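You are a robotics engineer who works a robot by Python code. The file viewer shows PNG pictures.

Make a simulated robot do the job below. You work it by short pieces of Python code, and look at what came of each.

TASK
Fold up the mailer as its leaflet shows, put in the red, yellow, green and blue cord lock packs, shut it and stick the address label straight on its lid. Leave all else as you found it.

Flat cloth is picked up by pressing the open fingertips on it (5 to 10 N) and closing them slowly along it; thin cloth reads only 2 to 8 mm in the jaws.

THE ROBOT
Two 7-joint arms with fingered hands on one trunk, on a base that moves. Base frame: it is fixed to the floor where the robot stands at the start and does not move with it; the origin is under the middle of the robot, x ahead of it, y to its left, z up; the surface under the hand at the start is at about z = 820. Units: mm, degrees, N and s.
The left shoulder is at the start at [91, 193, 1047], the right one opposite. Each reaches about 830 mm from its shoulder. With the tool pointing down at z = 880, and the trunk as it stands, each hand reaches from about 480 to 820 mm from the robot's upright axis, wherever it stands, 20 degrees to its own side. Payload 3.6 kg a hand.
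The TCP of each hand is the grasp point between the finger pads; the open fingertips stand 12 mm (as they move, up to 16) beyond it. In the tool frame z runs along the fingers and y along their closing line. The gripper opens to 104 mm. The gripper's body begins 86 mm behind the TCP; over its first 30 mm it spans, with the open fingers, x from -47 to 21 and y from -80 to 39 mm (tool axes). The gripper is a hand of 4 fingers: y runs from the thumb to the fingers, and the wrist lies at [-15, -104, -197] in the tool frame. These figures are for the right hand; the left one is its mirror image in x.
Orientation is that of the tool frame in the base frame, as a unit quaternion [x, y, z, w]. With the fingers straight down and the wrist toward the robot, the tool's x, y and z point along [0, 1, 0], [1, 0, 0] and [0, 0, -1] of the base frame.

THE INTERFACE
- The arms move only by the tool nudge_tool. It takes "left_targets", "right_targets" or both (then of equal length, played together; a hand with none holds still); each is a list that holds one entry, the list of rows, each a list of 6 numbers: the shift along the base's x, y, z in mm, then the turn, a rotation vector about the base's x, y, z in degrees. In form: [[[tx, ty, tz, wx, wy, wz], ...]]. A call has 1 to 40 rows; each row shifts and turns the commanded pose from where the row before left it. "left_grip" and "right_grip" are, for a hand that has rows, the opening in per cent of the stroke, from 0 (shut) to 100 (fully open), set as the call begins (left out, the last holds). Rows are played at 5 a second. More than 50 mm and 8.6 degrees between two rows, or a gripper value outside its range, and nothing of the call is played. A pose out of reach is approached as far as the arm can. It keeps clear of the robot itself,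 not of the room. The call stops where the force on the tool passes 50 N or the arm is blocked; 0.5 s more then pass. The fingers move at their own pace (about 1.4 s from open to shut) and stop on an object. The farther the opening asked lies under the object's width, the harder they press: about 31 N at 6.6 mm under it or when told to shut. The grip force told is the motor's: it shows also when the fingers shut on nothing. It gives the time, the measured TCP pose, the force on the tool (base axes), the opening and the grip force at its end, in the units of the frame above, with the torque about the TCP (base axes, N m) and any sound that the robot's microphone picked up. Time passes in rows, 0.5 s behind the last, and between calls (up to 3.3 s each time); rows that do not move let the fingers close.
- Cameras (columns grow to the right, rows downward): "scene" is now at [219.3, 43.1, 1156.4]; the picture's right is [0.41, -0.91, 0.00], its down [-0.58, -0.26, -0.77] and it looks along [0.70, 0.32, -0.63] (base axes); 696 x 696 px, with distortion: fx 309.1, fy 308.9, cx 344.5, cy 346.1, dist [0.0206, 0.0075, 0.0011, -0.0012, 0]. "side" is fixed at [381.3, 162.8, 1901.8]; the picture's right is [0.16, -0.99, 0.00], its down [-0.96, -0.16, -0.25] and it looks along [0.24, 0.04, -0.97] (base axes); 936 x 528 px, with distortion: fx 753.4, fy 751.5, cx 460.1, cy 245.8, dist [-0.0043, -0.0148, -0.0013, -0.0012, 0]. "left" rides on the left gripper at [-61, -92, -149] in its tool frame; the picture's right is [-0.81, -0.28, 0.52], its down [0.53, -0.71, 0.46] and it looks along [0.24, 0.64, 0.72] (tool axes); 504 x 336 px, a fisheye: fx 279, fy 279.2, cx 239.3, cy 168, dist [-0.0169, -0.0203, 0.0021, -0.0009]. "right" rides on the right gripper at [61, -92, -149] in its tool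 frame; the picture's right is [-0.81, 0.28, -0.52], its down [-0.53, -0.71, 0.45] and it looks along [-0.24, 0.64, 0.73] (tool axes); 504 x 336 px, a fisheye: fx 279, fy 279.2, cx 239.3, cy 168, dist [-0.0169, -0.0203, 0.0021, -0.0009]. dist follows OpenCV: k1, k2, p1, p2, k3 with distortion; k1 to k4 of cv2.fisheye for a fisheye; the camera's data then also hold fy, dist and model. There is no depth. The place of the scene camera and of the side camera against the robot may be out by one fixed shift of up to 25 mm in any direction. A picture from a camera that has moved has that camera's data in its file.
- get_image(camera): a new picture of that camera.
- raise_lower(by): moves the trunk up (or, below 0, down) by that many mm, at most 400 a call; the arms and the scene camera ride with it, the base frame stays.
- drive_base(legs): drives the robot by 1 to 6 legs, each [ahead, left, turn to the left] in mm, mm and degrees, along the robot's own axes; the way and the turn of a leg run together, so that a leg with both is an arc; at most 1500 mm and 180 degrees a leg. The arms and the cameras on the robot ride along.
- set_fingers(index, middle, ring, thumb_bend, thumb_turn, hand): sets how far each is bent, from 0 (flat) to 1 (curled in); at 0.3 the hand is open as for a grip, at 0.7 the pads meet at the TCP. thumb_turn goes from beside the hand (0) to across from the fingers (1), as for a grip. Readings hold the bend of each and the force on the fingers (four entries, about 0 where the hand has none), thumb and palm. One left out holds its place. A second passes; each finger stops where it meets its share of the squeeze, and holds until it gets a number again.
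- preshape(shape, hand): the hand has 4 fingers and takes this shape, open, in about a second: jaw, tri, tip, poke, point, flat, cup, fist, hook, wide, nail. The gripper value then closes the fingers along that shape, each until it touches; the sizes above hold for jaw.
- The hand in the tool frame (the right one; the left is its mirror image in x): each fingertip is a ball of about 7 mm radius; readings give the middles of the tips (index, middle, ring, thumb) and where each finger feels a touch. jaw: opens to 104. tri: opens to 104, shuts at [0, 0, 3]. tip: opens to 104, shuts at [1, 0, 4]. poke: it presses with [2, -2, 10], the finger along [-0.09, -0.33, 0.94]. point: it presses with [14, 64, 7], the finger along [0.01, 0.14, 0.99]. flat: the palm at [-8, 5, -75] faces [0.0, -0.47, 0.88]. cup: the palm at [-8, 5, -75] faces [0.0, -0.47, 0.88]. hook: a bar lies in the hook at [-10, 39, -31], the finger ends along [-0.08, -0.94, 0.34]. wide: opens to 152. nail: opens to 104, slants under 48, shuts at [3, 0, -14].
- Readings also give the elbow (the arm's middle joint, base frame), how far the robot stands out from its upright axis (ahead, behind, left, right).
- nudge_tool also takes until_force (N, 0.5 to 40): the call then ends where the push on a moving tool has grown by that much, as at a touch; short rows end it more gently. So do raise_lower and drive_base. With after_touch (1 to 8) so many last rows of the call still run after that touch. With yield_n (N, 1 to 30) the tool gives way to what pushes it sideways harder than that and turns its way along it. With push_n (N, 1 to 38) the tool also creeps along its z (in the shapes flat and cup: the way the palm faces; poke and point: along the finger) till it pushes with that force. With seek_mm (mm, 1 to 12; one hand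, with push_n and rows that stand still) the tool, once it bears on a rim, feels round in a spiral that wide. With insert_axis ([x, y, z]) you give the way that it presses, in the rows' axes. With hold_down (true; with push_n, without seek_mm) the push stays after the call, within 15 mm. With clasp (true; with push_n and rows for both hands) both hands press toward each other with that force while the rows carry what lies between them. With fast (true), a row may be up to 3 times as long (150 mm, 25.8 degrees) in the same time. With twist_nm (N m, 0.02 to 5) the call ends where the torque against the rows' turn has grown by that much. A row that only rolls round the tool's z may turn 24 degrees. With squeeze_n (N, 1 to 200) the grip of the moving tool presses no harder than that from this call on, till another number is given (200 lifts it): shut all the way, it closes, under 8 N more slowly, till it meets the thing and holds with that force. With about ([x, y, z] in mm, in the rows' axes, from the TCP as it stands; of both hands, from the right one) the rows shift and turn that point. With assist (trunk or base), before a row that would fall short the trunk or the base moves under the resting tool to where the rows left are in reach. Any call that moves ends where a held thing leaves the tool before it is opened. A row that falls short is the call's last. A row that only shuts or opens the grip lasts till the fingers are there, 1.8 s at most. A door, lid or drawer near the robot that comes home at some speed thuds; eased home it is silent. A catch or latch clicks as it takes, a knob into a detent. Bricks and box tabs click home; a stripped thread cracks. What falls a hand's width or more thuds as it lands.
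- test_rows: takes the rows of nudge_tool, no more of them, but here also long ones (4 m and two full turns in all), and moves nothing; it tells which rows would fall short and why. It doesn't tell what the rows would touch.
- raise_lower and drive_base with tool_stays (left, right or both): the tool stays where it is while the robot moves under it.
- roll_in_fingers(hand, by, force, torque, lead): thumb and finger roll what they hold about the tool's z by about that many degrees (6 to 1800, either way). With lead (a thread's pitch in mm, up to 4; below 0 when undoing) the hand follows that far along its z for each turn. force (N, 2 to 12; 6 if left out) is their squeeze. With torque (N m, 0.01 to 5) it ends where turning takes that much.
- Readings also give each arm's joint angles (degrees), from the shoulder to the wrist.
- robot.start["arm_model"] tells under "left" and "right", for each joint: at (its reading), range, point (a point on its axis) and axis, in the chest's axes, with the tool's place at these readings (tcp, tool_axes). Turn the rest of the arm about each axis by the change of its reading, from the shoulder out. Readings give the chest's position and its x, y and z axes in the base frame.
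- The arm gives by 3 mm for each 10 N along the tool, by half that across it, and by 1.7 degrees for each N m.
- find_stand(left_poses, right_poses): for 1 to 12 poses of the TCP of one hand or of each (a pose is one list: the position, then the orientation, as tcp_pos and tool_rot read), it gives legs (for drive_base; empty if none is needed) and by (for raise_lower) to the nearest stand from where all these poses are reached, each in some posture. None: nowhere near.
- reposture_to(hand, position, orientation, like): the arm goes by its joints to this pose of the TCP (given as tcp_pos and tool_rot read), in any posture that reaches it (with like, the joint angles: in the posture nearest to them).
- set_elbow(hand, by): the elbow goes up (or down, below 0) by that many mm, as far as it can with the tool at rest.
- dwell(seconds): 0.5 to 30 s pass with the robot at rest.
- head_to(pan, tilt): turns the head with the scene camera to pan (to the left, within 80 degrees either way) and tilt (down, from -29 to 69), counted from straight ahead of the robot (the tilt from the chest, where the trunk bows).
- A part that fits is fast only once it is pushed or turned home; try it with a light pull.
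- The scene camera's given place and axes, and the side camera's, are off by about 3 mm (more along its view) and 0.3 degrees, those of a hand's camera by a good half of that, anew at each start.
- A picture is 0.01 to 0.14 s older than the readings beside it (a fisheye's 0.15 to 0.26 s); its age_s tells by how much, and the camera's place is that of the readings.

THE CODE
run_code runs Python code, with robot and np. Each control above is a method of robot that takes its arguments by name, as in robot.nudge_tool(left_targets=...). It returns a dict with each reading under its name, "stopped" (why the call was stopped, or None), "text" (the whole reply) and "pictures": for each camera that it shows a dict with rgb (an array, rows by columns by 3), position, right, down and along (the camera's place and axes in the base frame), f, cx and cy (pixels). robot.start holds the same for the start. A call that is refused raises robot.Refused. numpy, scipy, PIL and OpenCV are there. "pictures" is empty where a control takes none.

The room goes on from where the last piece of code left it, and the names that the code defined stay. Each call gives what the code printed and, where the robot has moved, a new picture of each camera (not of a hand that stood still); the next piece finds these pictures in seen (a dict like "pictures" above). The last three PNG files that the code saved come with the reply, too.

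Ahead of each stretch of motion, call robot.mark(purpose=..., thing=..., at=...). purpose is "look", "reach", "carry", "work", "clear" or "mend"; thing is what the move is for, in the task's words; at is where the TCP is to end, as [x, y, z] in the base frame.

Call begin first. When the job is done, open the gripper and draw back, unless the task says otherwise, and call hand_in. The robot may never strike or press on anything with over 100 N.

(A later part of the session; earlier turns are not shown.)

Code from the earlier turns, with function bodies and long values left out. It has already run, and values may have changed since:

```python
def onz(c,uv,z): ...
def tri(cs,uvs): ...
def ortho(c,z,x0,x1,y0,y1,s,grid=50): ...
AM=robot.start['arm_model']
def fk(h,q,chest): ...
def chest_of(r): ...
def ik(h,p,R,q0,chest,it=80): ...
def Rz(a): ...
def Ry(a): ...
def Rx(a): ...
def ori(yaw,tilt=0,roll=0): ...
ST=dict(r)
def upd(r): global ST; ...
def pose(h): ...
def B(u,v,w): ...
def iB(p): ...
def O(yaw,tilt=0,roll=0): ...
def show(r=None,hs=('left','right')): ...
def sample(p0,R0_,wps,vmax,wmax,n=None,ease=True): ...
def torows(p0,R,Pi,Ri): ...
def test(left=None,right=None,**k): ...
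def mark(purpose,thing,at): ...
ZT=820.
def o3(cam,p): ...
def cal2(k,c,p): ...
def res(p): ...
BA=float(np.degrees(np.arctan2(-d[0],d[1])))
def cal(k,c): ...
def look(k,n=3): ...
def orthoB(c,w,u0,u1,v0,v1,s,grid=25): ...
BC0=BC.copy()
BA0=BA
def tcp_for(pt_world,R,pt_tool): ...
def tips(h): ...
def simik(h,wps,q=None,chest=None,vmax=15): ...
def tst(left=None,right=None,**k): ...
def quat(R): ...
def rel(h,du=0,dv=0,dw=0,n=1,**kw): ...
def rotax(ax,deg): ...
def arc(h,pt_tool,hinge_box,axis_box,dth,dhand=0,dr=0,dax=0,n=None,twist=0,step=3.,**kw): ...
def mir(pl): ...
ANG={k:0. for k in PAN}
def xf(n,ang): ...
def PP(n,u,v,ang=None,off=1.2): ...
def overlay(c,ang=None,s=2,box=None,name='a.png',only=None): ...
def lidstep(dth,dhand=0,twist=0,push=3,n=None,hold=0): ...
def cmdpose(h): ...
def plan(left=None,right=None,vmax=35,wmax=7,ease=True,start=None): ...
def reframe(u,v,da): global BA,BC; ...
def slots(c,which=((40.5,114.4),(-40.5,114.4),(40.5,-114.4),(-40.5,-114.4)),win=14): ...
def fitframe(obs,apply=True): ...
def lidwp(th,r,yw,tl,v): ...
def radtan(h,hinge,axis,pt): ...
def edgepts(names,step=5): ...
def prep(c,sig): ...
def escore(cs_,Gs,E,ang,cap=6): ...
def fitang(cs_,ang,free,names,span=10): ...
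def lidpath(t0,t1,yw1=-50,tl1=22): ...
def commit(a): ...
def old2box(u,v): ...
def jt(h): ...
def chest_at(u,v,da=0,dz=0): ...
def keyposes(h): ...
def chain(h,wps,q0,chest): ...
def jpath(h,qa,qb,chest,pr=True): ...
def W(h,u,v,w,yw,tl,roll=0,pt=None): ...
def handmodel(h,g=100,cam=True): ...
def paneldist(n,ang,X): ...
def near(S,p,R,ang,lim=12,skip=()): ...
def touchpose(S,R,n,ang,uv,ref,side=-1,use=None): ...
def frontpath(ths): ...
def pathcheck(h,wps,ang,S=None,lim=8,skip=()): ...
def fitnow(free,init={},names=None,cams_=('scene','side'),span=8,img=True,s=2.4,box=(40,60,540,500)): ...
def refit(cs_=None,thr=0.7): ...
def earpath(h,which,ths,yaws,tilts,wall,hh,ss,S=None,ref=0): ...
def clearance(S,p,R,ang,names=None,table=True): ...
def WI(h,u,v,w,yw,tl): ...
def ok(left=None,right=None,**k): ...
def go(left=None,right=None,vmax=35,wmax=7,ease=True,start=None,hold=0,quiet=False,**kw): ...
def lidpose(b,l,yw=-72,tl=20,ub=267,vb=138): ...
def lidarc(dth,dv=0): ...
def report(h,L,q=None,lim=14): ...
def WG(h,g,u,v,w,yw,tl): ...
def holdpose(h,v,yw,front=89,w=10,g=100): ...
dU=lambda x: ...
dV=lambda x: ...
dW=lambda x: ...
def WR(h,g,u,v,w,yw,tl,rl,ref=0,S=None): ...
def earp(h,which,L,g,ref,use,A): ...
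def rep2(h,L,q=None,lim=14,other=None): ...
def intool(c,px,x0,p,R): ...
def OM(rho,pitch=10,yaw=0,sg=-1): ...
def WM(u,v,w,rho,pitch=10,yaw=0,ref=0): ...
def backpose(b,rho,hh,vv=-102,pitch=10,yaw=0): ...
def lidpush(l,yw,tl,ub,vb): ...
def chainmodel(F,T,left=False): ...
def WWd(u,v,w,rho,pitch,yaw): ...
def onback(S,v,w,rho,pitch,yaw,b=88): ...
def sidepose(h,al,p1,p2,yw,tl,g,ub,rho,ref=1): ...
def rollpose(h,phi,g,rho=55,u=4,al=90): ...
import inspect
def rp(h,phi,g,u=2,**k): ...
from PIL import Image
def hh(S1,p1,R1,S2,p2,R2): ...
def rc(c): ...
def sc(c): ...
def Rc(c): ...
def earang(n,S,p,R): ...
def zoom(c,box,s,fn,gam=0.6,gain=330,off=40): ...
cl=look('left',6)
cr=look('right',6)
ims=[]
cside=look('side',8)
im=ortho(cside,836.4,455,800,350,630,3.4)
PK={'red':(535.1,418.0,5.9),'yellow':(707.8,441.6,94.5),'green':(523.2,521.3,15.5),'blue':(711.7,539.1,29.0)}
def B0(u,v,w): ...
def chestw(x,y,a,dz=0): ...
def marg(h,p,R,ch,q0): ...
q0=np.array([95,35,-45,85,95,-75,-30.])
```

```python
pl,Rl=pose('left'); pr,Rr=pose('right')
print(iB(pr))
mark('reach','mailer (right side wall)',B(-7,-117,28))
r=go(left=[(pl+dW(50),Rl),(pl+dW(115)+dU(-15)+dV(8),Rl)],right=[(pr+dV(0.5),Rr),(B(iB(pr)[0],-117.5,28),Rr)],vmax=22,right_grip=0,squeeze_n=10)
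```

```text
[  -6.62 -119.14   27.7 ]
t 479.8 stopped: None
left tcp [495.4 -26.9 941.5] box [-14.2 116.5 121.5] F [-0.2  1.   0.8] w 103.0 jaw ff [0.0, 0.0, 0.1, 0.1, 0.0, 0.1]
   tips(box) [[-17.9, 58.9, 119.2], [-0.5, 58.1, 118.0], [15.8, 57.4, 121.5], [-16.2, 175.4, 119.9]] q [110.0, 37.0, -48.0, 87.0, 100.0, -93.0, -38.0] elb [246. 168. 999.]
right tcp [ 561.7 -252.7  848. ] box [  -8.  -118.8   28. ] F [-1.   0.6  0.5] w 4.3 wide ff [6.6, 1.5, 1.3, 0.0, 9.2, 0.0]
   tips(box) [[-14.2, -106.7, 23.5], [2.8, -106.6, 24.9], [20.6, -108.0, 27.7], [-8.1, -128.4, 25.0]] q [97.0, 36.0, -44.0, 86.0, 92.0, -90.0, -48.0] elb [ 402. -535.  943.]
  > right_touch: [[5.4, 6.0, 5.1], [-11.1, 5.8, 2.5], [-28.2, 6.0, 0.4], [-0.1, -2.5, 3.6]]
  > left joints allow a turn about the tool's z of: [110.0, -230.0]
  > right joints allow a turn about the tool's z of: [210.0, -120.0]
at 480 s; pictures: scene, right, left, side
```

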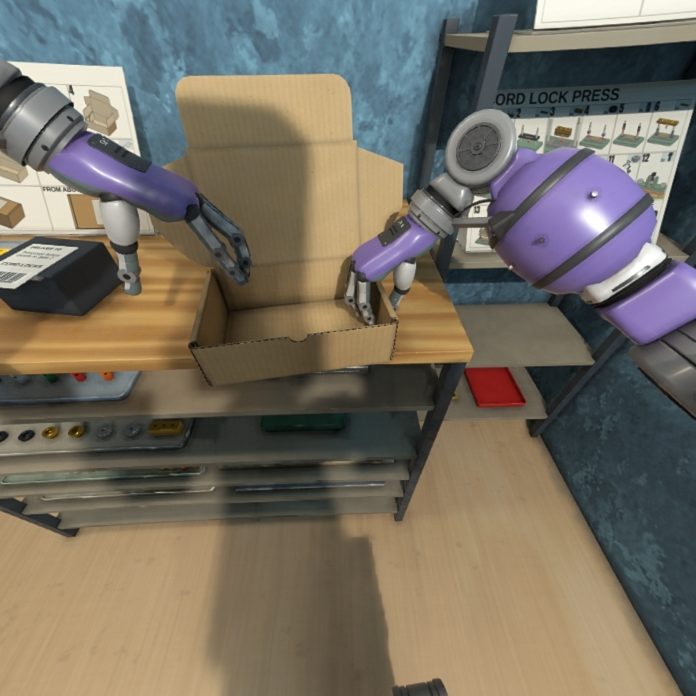

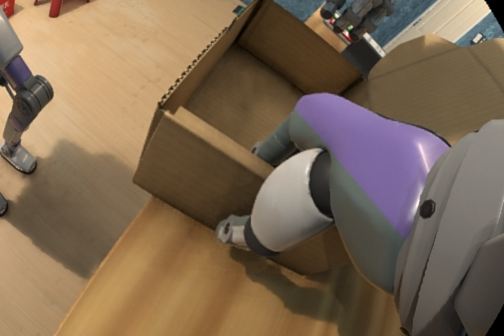

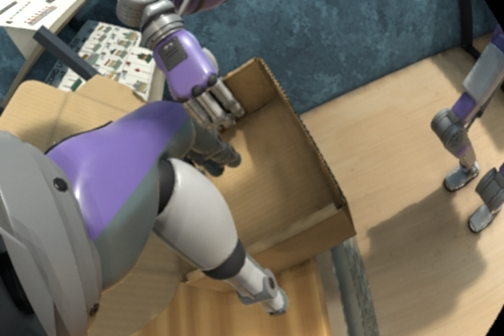

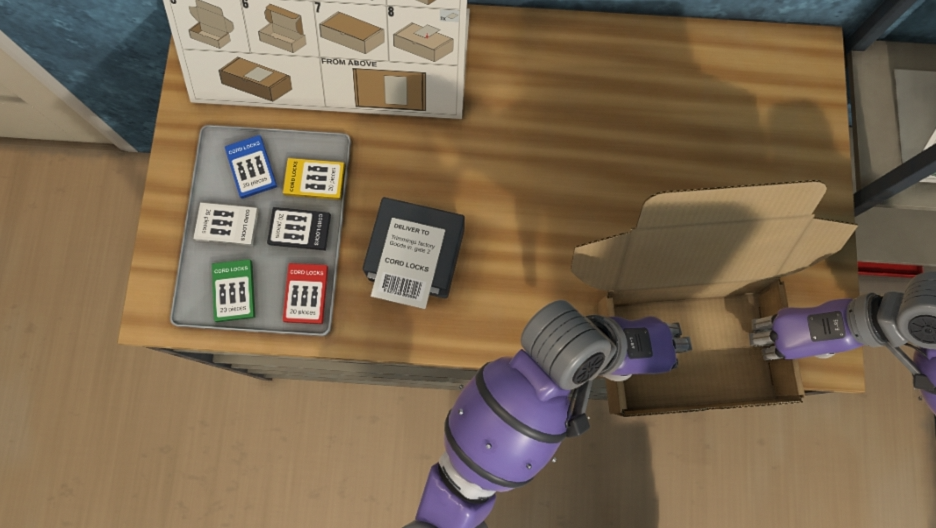

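```python
tgtC=B0(-35,28,0); tgtA=BA0
pr,Rr=pose('right')
def moved(p,R,C,A): return C+Rz(A)@iB(p), Rz(A-BA)@R
p1,R1=moved(pr,Rr,tgtC,tgtA)
STAND=(*B0(-545,250,0)[:2],BA0)
def rel2now(p,R,stand):
    x,y,a=ST['robot x, y, heading']; Q=Rz(a-stand[2])
    return np.array([x,y,0])+Q@(np.array(p)-[stand[0],stand[1],0]), Q@R
pL,RL=rel2now([528,424,965],ori(5.9-90,0),STAND)
print(p1,pL,simik('right',[(p1,R1)]),simik('left',[(pL,RL)]))
mark('carry','mailer',p1)
r=go(right=[(p1,R1,14)],left=[(pL,RL)],vmax=22,wmax=3)
BC=tgtC[:2].copy(); BA=tgtA
cs=fitnow(['du','dv','yaw','front','back','lid'],cams_=('scene','side'),span=6,img=False)
overlay(cs[0],ANG,2.4,(40,60,540,500),'a.png'); overlay(cs[1],ANG,3,(470,60,900,440),'b.png'); print(BC,BA)
```

```text
[ 661.36 -188.01  848.  ] [337.93 107.35 965.  ] (array([114.,  19., -59.,  47.,  94., -81., -57.]), np.float64(0.0), array([ 437., -438., 1003.])) (array([113.,  75., -54., 104., 124., -93., -53.]), np.float64(0.0), array([  65.,  251., 1044.]))
t 482.6 stopped: None
left tcp [339.6 106.2 965.7] box [-130.6  285.1  145.7] F [-0.4  0.  -0.4] w 103.0 jaw ff [0.0, 0.0, 0.1, 0.0, 0.0, 0.1]
   tips(box) [[-136.7, 227.7, 143.3], [-119.4, 226.2, 142.0], [-103.1, 224.8, 145.4], [-130.2, 344.1, 144.2]] q [99.0, 70.0, -36.0, 104.0, 120.0, -99.0, -49.0] elb [  78.  248. 1020.]
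right tcp [ 660.9 -189.3  848.3] box [104.2 -82.9  28.3] F [ 0.1  0.4 -1. ] w 4.2 wide ff [6.5, 1.5, 1.3, 0.1, 9.3, 0.0]
   tips(box) [[99.9, -70.0, 23.9], [116.7, -72.6, 25.2], [134.1, -76.8, 28.1], [102.6, -92.4, 25.3]] q [110.0, 16.0, -47.0, 47.0, 84.0, -85.0, -58.0] elb [ 434. -424.  991.]
  > right_touch: [[6.6, 6.8, 4.8], [-12.3, 5.4, 3.1], [-27.6, 6.3, 0.0], [0.4, -3.2, 2.2]]
  > left joints allow a turn about the tool's z of: [120.0, -120.0]
  > right joints allow a turn about the tool's z of: [160.0, -10.0]
{'du': -3.9, 'dv': 2.4, 'yaw': 0.2, 'front': 87.8, 'back': 81.0, 'lid': -8.7} 1.327
[653.79 -67.01] 5.767067776255815
at 483 s; pictures: scene, right, left, side, a.png, b.png
```

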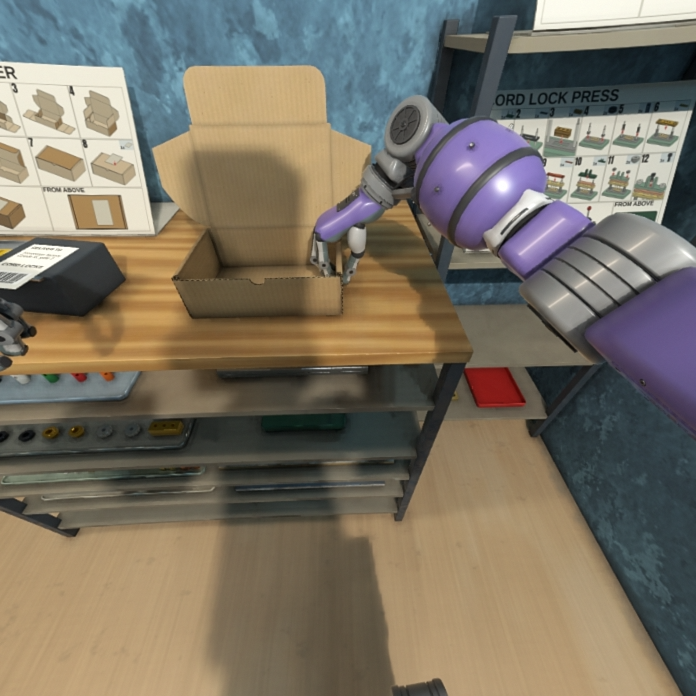

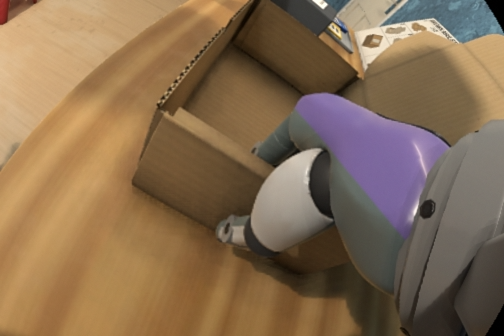

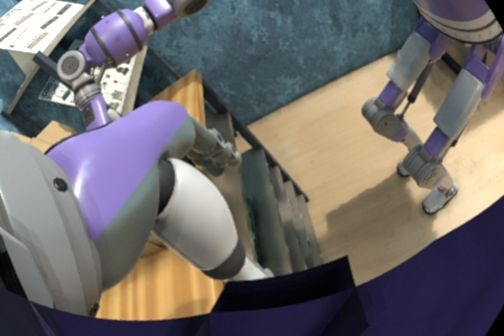

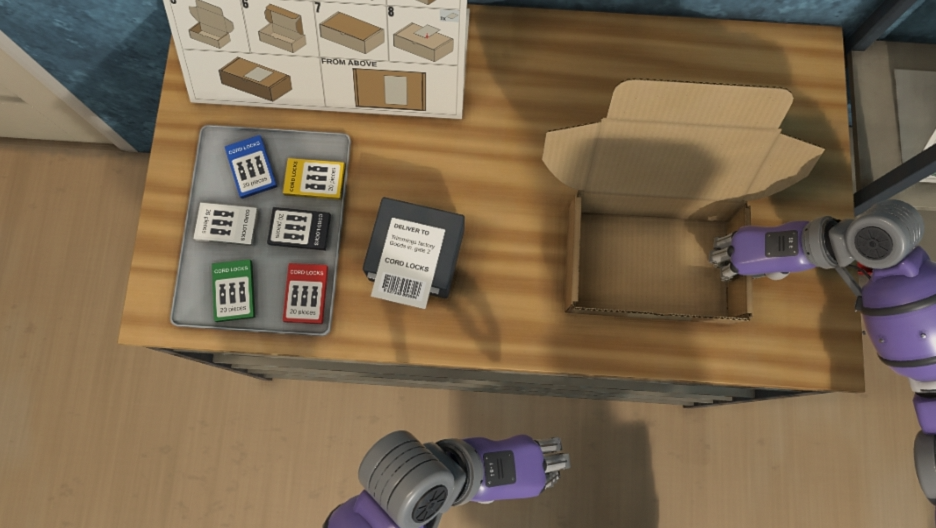

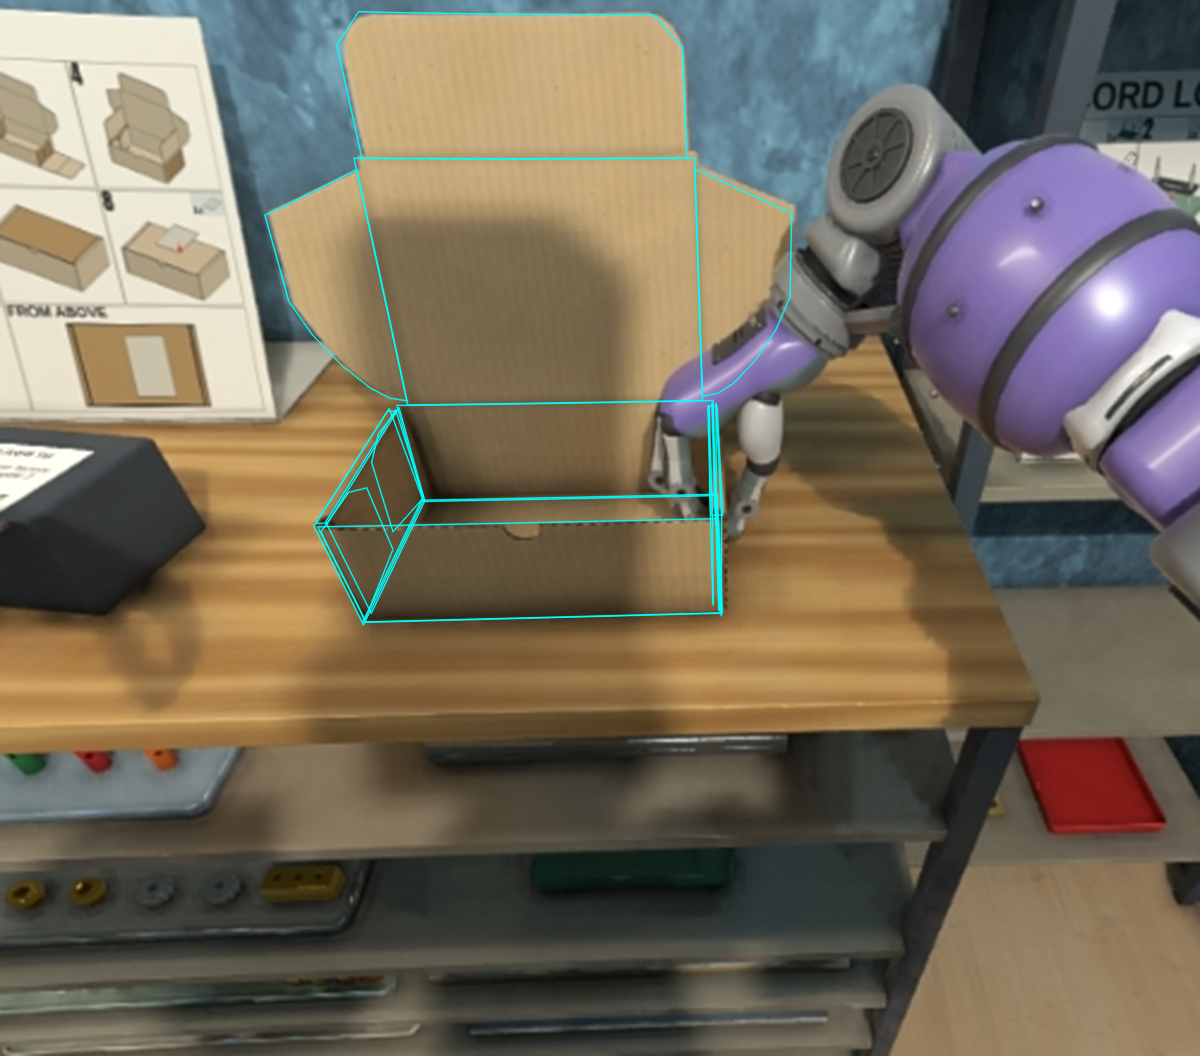

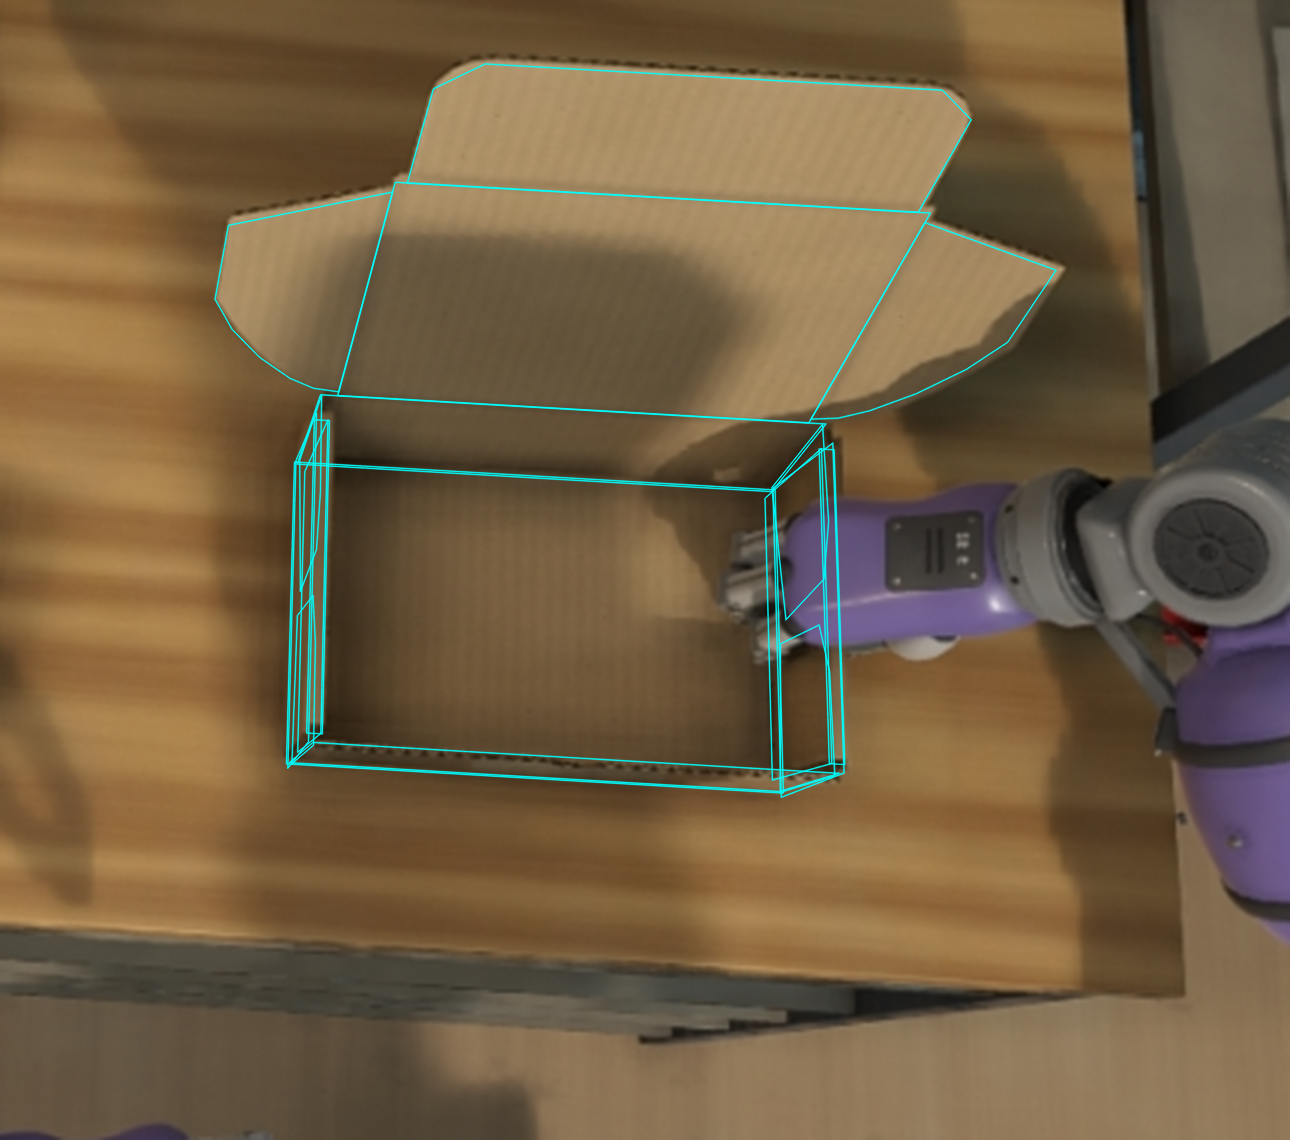

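```python
BC=tgtC[:2].copy(); BA=tgtA; commit({'front':84.5,'back':83.2,'lid':-11.7})
pr,Rr=pose('right')
x,y,a=ST['robot x, y, heading']
pRest=np.array([x,y,0])+Rz(a)@np.array([400,-330,1010.]); RRest=ori(a+20,18)
wps=[(pr+dW(12)+dV(2),Rr,6),(pr+dW(80)+dV(2),Rr,24),(pr+dW(125)+dU(-50)+dV(-50),O(75,6)),(pRest,RRest)]
print(pRest,simik('right',wps)); pathcheck('right',wps,ANG,handmodel('right',35),lim=14)
mark('clear','mailer',pRest)
r=go(right=wps,vmax=40,wmax=7,right_grip=24,squeeze_n=200)
cs=fitnow(['du','dv','yaw','front','back'],cams_=('scene','side'),span=2,img=False)
overlay(cs[0],ANG,2.4,(40,60,540,500),'a.png'); overlay(cs[1],ANG,3,(470,60,900,440),'b.png'); print(BC,BA)
```

```text
[ 459.54 -492.31 1010.  ] (array([109., 116., -52., 135., 108., -46.,   4.]), np.float64(0.0), array([  95., -743., 1101.]))
right near: {'iR': (11, 1, 0.0)}
t 487.8 stopped: None
right tcp [ 460.3 -490.9 1010.4] box [-237.2 -400.9  190.4] F [ 0.1  0.8 -0.3] w 36.9 wide ff [0.2, 0.1, 0.1, 0.1, 0.0, 0.0]
   tips(box) [[-217.2, -384.0, 195.0], [-210.4, -399.0, 195.2], [-202.0, -413.3, 198.2], [-258.3, -412.1, 180.0]] q [93.0, 123.0, -43.0, 134.0, 116.0, -36.0, -2.0] elb [  80. -728. 1146.]
  > right joints allow a turn about the tool's z of: [20.0, -120.0]
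{'du': -4.1, 'dv': 1.0, 'yaw': 0.0, 'front': 87.7, 'back': 83.1} 1.365
[653.66 -68.44] 5.535527675871784
at 488 s; pictures: scene, right, side, a.png, b.png
```

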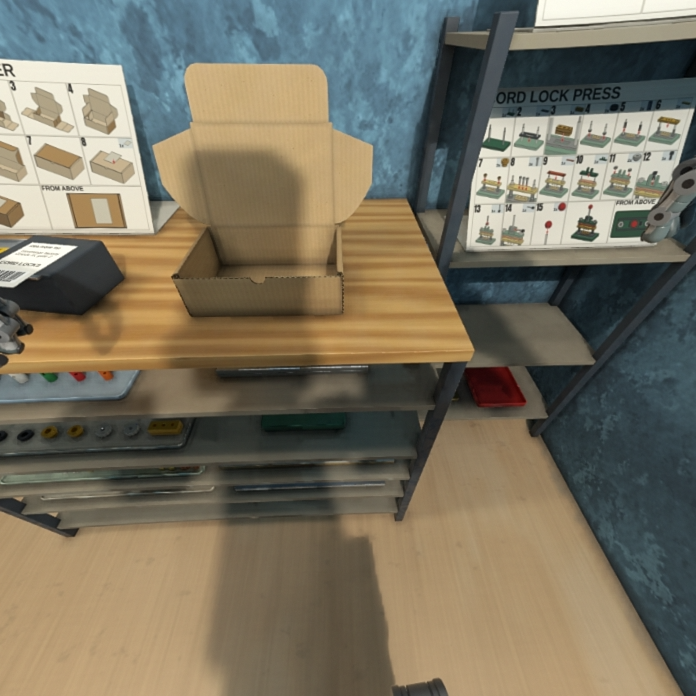

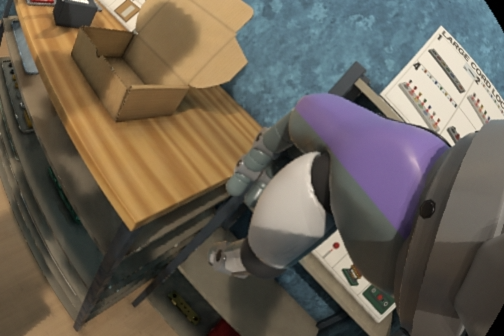

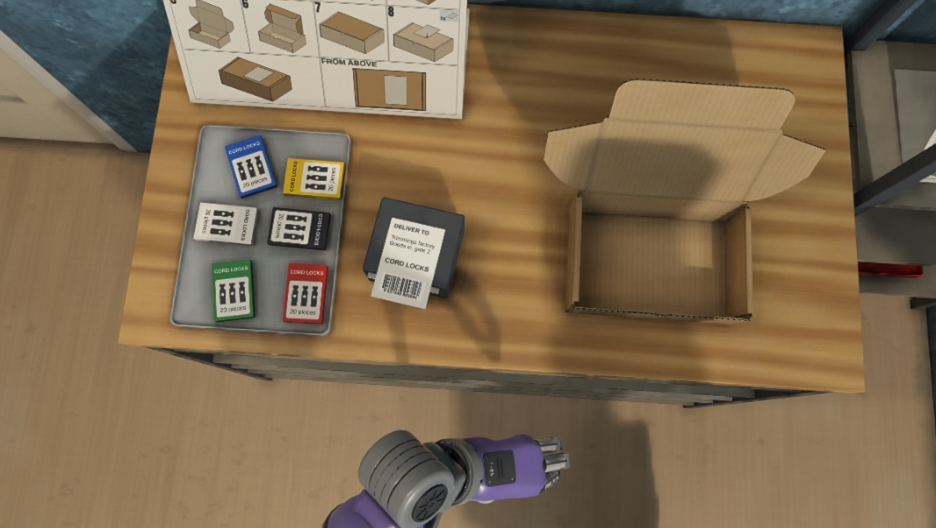

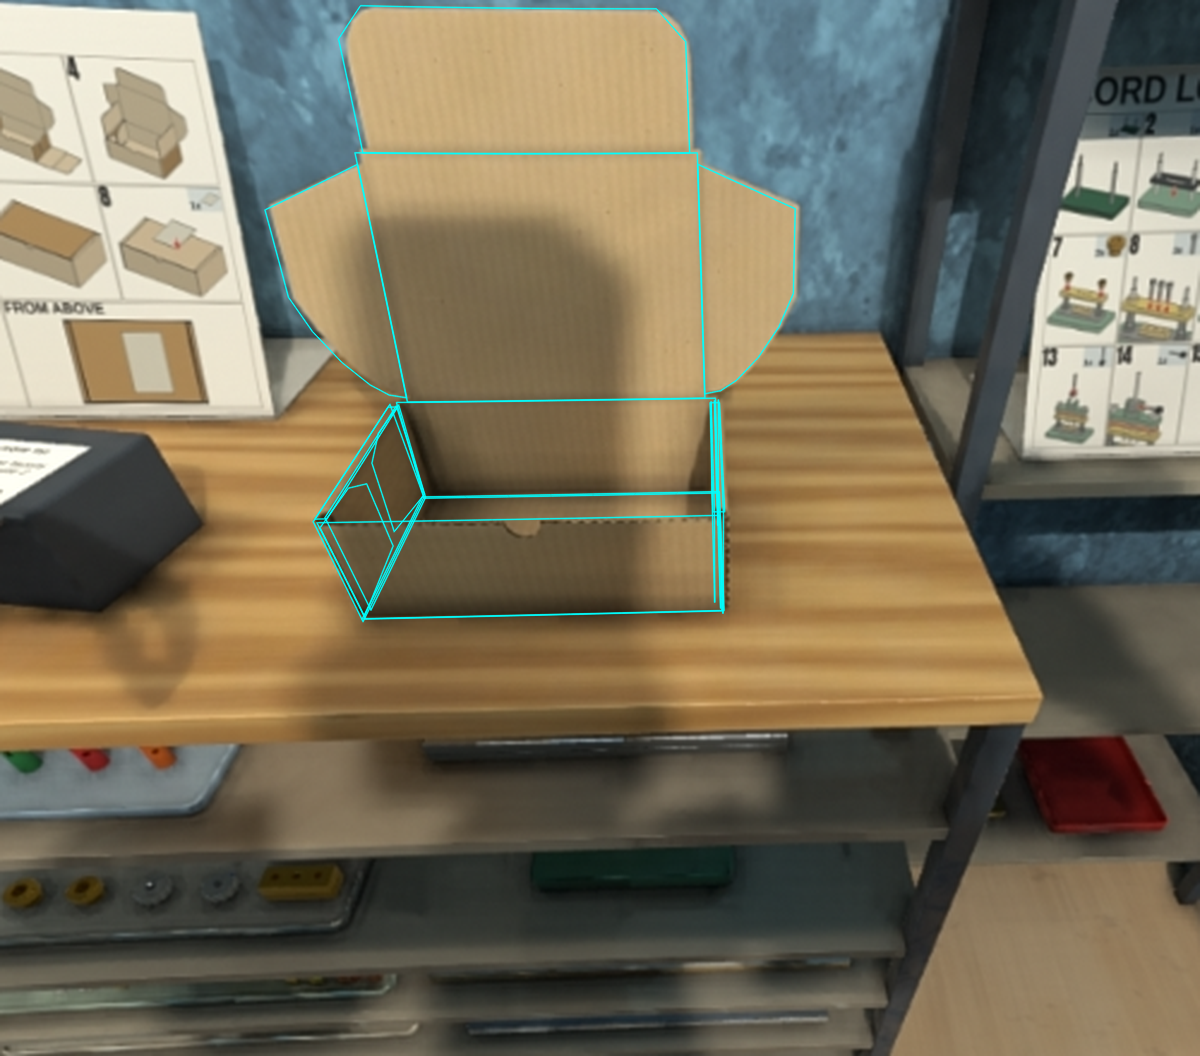

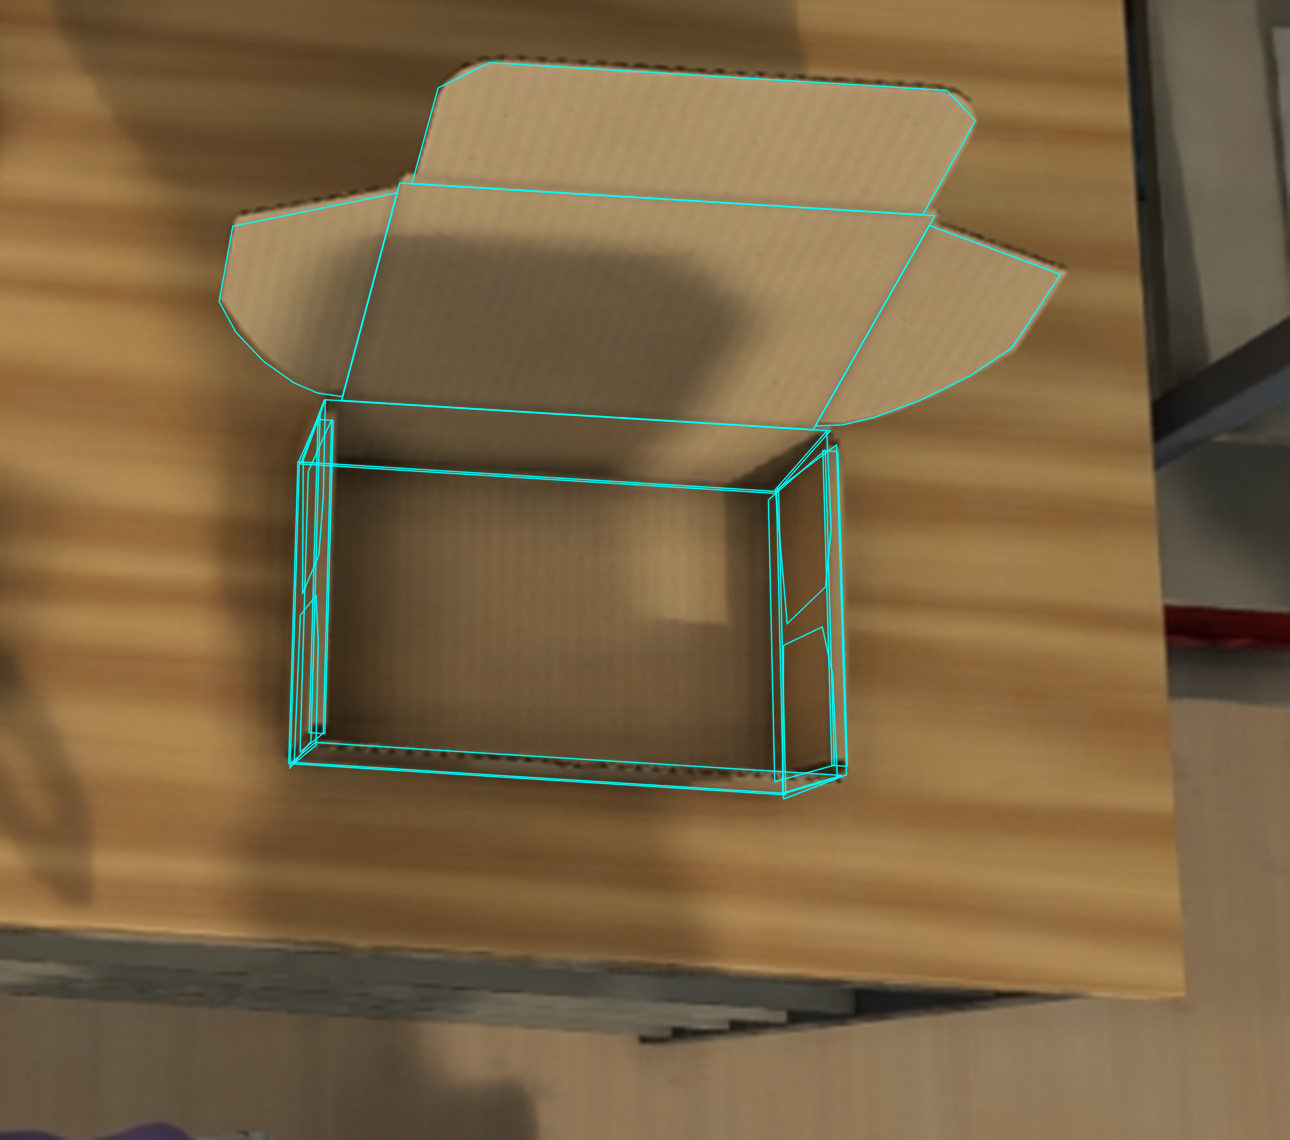

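```python
BC=np.array([656.0,-69.2]); BA=5.53; commit({'front':85,'back':83.5,'lid':-11.7})
def leg_to(st):
    x,y,a=ST['robot x, y, heading']; da=st[2]-a; d=Rz(-a-da/2)@np.array([st[0]-x,st[1]-y,0])
    k=1 if abs(da)<1e-3 else np.radians(da/2)/np.sin(np.radians(da/2))
    return [float(d[0]*k),float(d[1]*k),float(da)]
lg=leg_to(STAND); print(STAND,lg)
mark('reach','red cord lock pack',[528,424,965])
r=upd(robot.drive_base(legs=[lg])); show(r); print(r['robot x, y, heading'],r['stands out'])
```

```text
(np.float64(128.88835056178505), np.float64(102.910954582643), 5.518340409940195) [199.34240396066963, 344.0275245229466, -8.581659590059804]
t 491.4 stopped: None
left tcp [529.6 421.3 966.5] box [-78.5 500.4 146.5] F [-0.3 -0.4 -0.6] w 103.0 jaw ff [0.0, 0.1, 0.0, 0.1, 0.0, 0.0]
   tips(box) [[-83.6, 442.9, 144.0], [-66.3, 441.8, 142.7], [-49.9, 440.7, 146.1], [-79.2, 559.4, 145.1]] q [101.0, 71.0, -38.0, 104.0, 121.0, -98.0, -49.0] elb [ 294.  600. 1018.]
right tcp [ 565.  -187.4 1010.3] box [-102.  -108.9  190.3] F [-0.7 -0.2  0.6] w 36.9 wide ff [0.0, 0.0, 0.0, 0.0, 0.0, 0.0]
   tips(box) [[-79.7, -94.9, 194.9], [-75.2, -110.8, 195.1], [-68.9, -126.1, 198.1], [-124.4, -116.9, 179.9]] q [93.0, 123.0, -43.0, 134.0, 116.0, -36.0, -1.0] elb [ 158. -367. 1148.]
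[135.8, 103.4, 5.9] [491.0, 288.0, 553.0, 539.0]
at 491 s; pictures: scene, right, left, side
```

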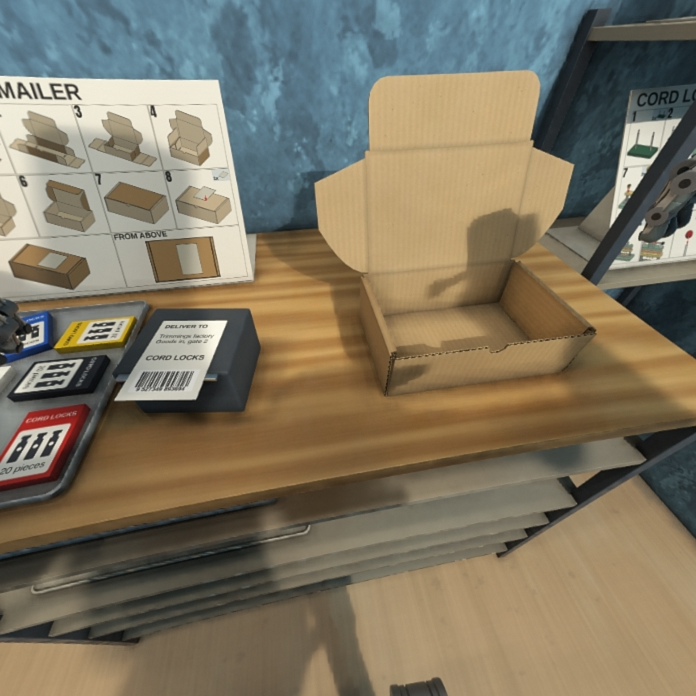

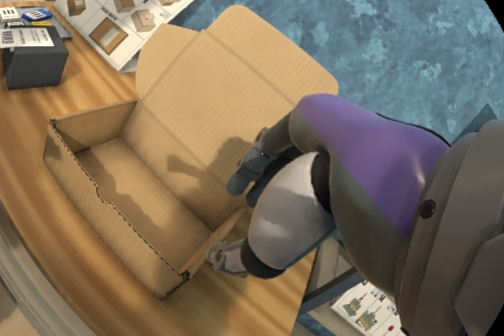

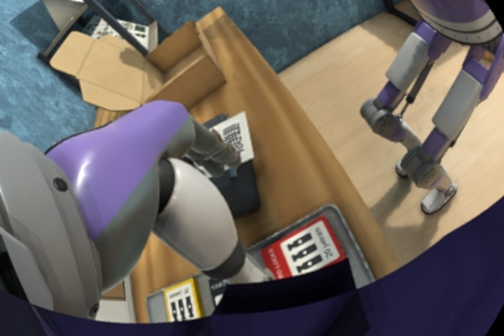

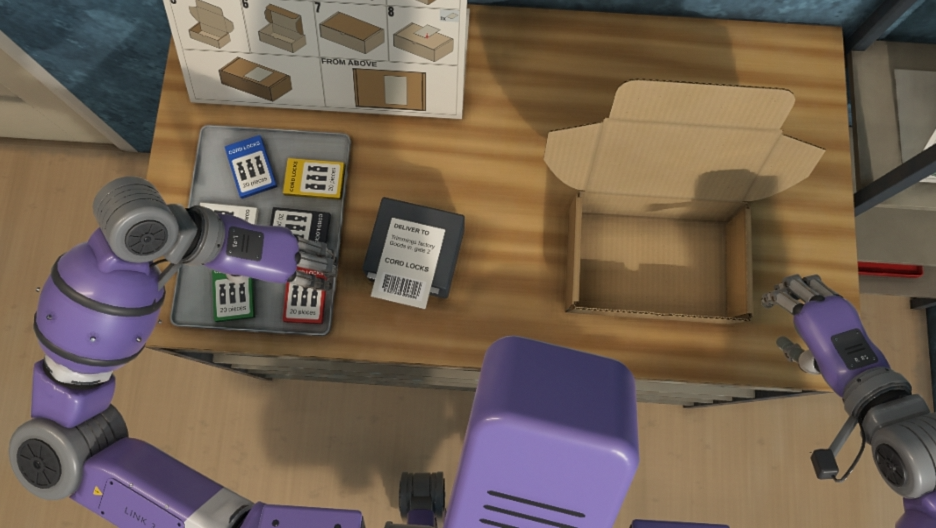

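```python
c_s=look('scene',6); c_t=look('side',6); c_l=look('left',6)
zoom(c_s,(0,380,130,520),9,'a.png',0.8,280,10)
zoom(c_l,(240,190,380,300),9,'b.png',0.8,280,10)
zoom(c_t,(265,255,350,345),12,'c.png',0.8,280,10)
```

```text
at 491 s; pictures: a.png, b.png, c.png
```

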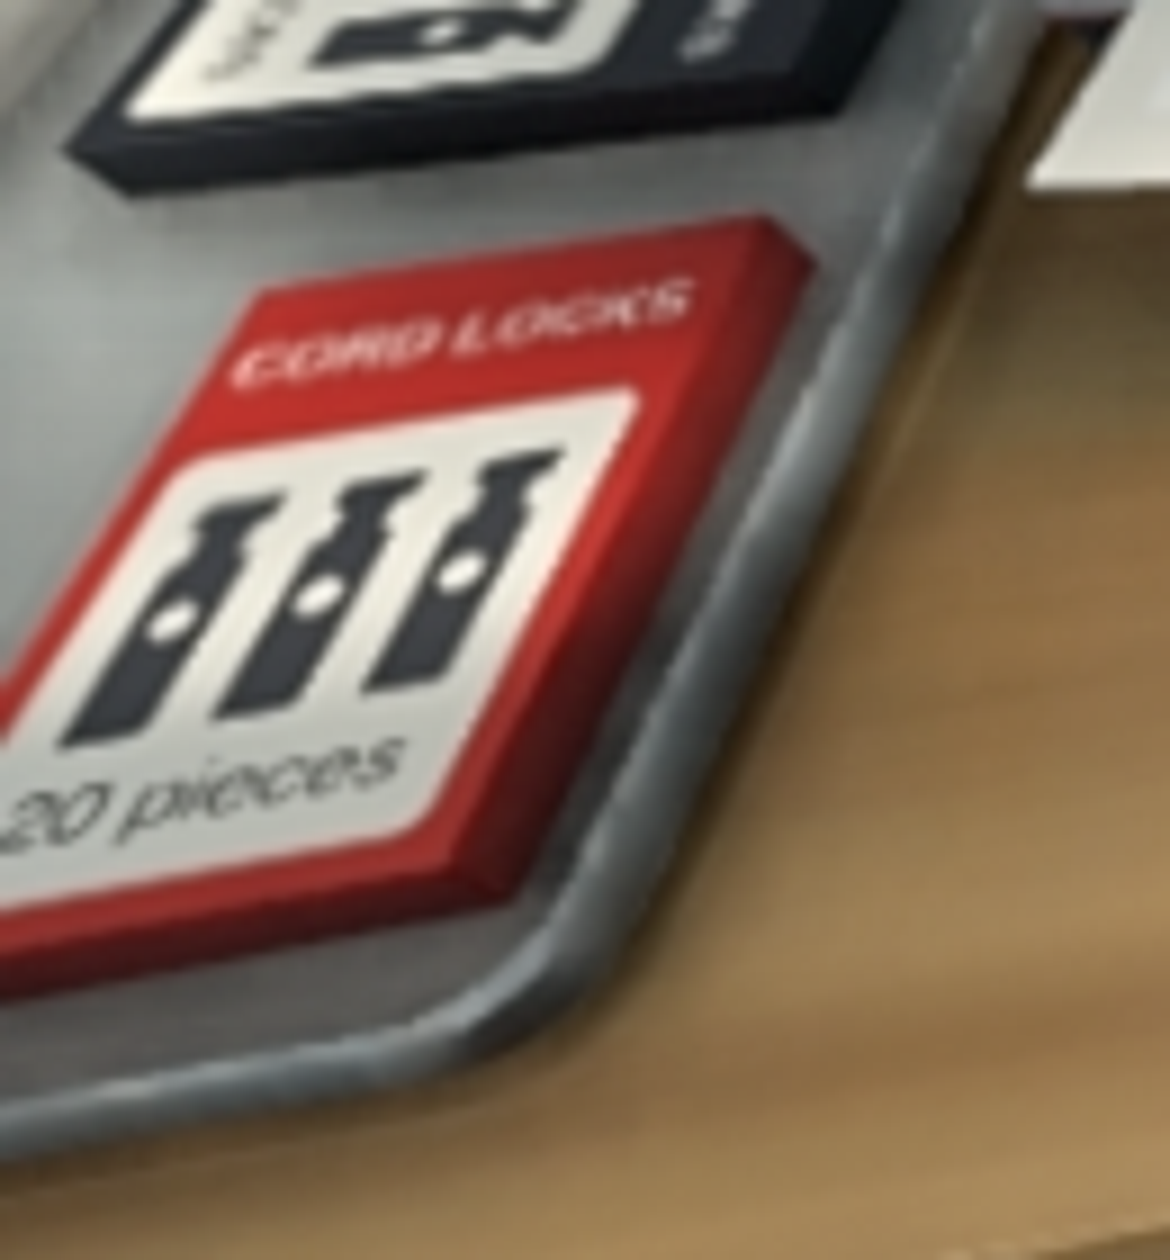

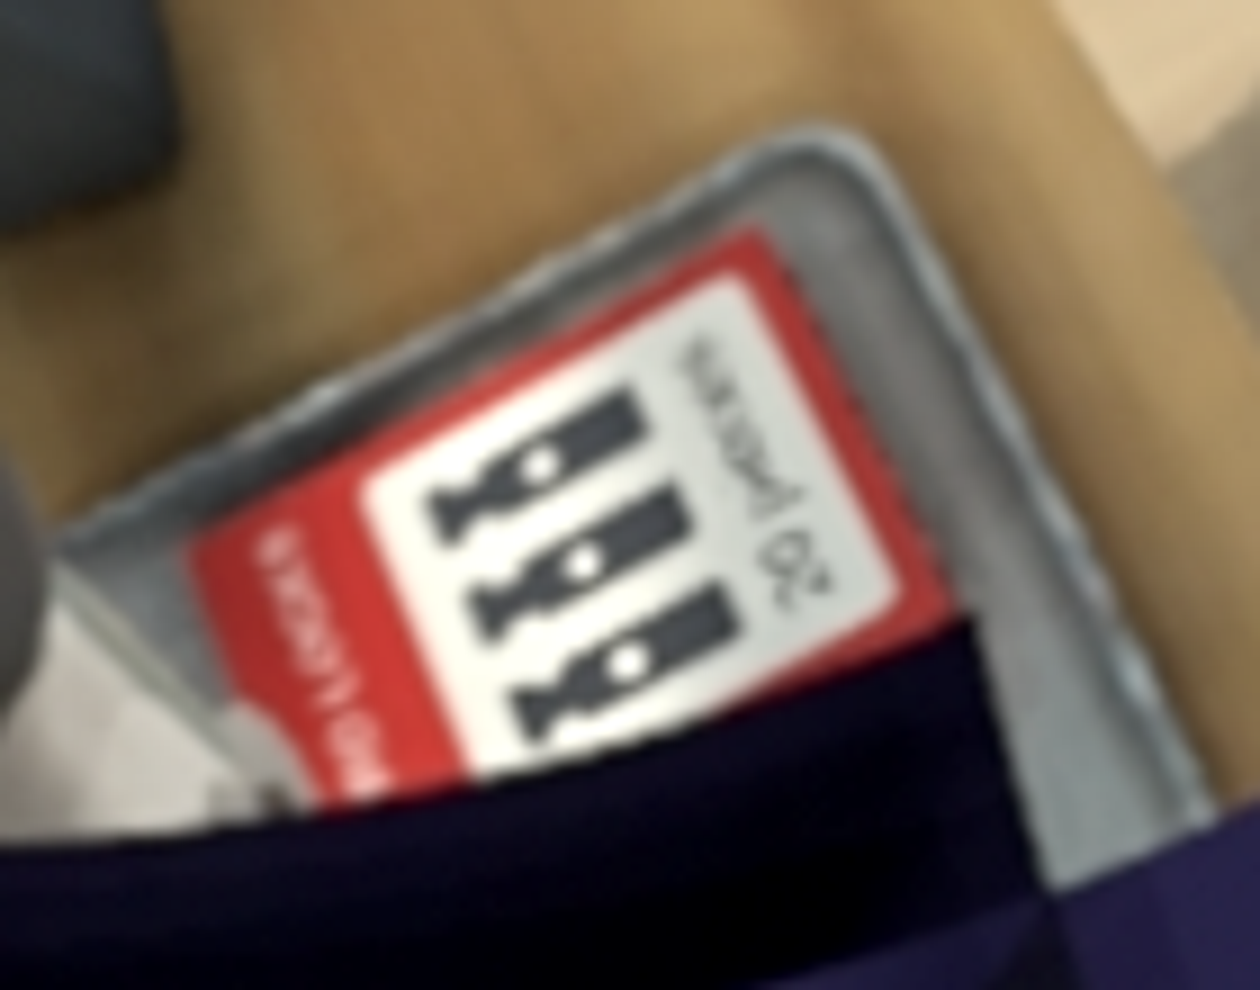

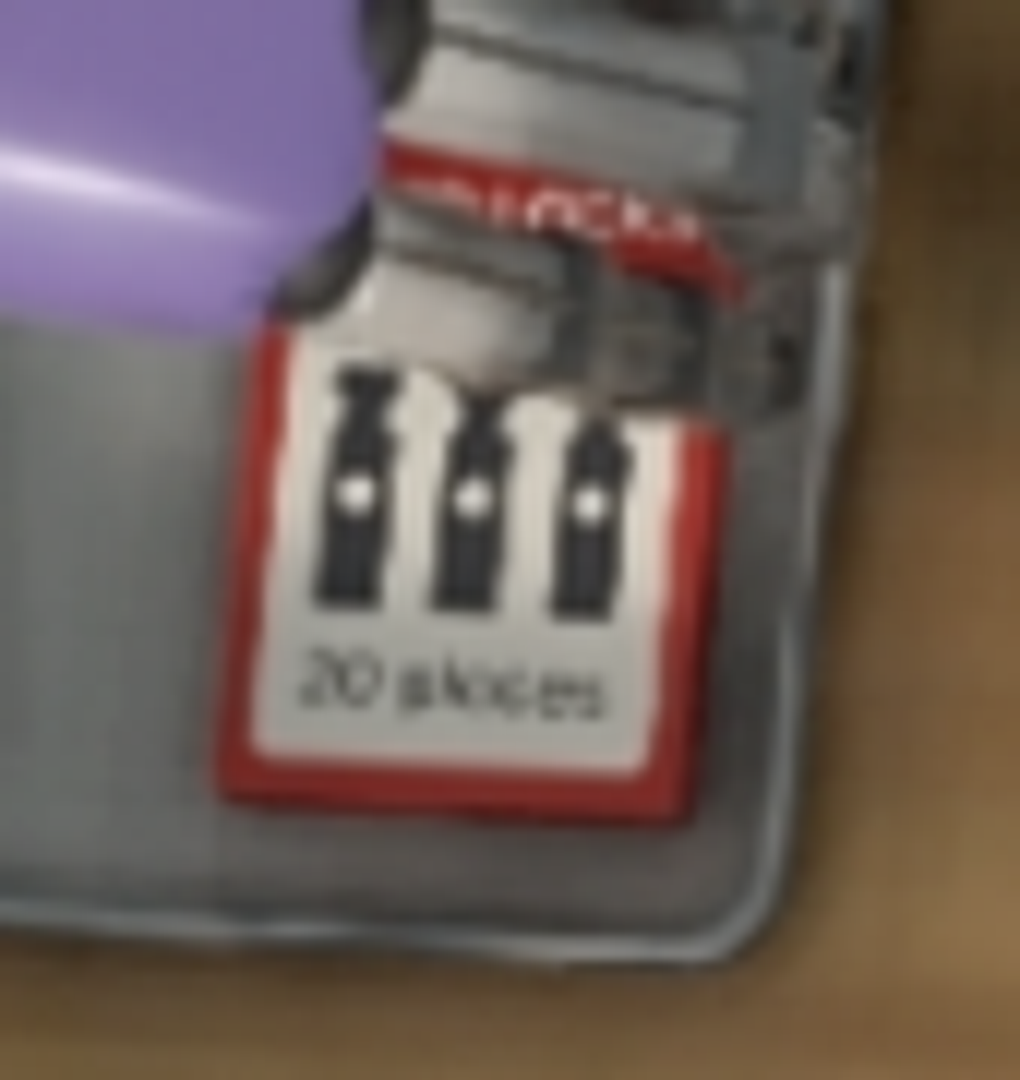

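```python
fs=lambda x,y:(x/9-.5,380+y/9-.5); fl=lambda x,y:(240+x/9-.5,190+y/9-.5); ft=lambda x,y:(265+x/12-.5,255+y/12-.5)
for nm_,a,b,c in [('hole R',(458,575),(538,467),(590,503)),('hole M',(317,597),(584,563),(472,498)),('hole L',(172,623),(629,665),(355,493)),('top near-right',(447,868),(757,226),(670,812)),('rim corner',(520,975),(822,132),(748,940))]:
    X,e=tri([c_s,c_l,c_t],[fs(*a),fl(*b),ft(*c)]); print(nm_,X.round(1),np.round(e,1))
X,e=tri([c_s,c_l],[fs(762,213),fl(185,550)]); print('top far-right',X.round(1),e)
# bottom corner below near-right
for z in (820,822,824,826): print(z,onz(c_s,[fs(508,900),fs(817,262)],z).round(1).tolist())
# right rim line
for z in (826,829,832,835):
    print(z,onz(c_s,[fs(640,740),fs(815,380)],z).round(1).tolist(),onz(c_l,[fl(690,187),fl(250,428)],z).round(1).tolist(),onz(c_t,[ft(790,690),ft(830,340)],z).round(1).tolist())
```

```text
hole R [530.4 402.3 838.1] [0.9 0.8 1.2]
hole M [528.7 416.1 838.3] [0.7 0.9 1.4]
hole L [527.3 429.9 837.9] [0.7 0.9 1.3]
top near-right [495.7 385.1 837.1] [1.  1.  1.6]
rim corner [484.1 374.7 832.4] [0.9 0.2 1. ]
top far-right [577.7 393.4 838.1] [0.06340393047968661, 0.06340393047972315]
820 [[498.9, 390.6, 820.0], [582.8, 399.3, 820.0]]
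822 [[498.0, 388.9, 822.0], [581.3, 397.5, 822.0]]
824 [[497.0, 387.1, 824.0], [579.9, 395.7, 824.0]]
826 [[496.1, 385.4, 826.0], [578.4, 393.9, 826.0]]
826 [[513.4, 381.3, 826.0], [560.1, 385.4, 826.0]] [[503.2, 370.3, 826.0], [569.5, 375.7, 826.0]] [[514.4, 377.8, 826.0], [557.1, 381.6, 826.0]]
829 [[511.8, 378.8, 829.0], [558.1, 382.8, 829.0]] [[502.7, 371.7, 829.0], [568.4, 377.1, 829.0]] [[514.0, 377.2, 829.0], [556.6, 381.0, 829.0]]
832 [[510.2, 376.2, 832.0], [556.1, 380.2, 832.0]] [[502.2, 373.1, 832.0], [567.2, 378.4, 832.0]] [[513.6, 376.6, 832.0], [556.1, 380.5, 832.0]]
835 [[508.6, 373.6, 835.0], [554.0, 377.6, 835.0]] [[501.8, 374.5, 835.0], [566.1, 379.8, 835.0]] [[513.2, 376.0, 835.0], [555.6, 379.9, 835.0]]
at 491 s; pictures: none, as the robot has not moved
```

```python
PK['red']=(535.0,417.0,5.8)
def gp(n,z,side=0,along=0):
    x,y,a=PK[n]; R=ori(a-90,0); return np.array([x,y,z])-side*R[:,1]-along*R[:,0],R
w1=gp('red',870,5.7,2); w2=gp('red',844.5,5.7,2); w3=gp('red',844,9.5,2); w4=gp('red',838.3,14.5,2)
print(simik('left',[w1,w2]))
mark('reach','red cord lock pack',w4[0])
r=go(left=[(*w1,28),(*w2,10),(*w3,4),(*w4,4)],left_grip=68)
```

```text
(array([ 90.,  77., -50., 107., 117., -80., -64.]), np.float64(0.0), array([ 260.,  606., 1011.]))
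t 494.6 stopped: None
left tcp [531.6 431.7 840. ] box [-75.6 510.6  20. ] F [-0.6 -0.  -0.4] w 72.8 jaw ff [0.0, 0.1, 0.0, 0.0, 0.0, 0.1]
   tips(box) [[-80.9, 468.7, 16.1], [-64.4, 467.4, 15.6], [-46.7, 467.4, 18.7], [-75.1, 553.6, 16.6]] q [82.0, 76.0, -41.0, 106.0, 116.0, -82.0, -64.0] elb [ 257.  606. 1001.]
  > left joints allow a turn about the tool's z of: [130.0, -140.0]
at 495 s; pictures: scene, left, side
```

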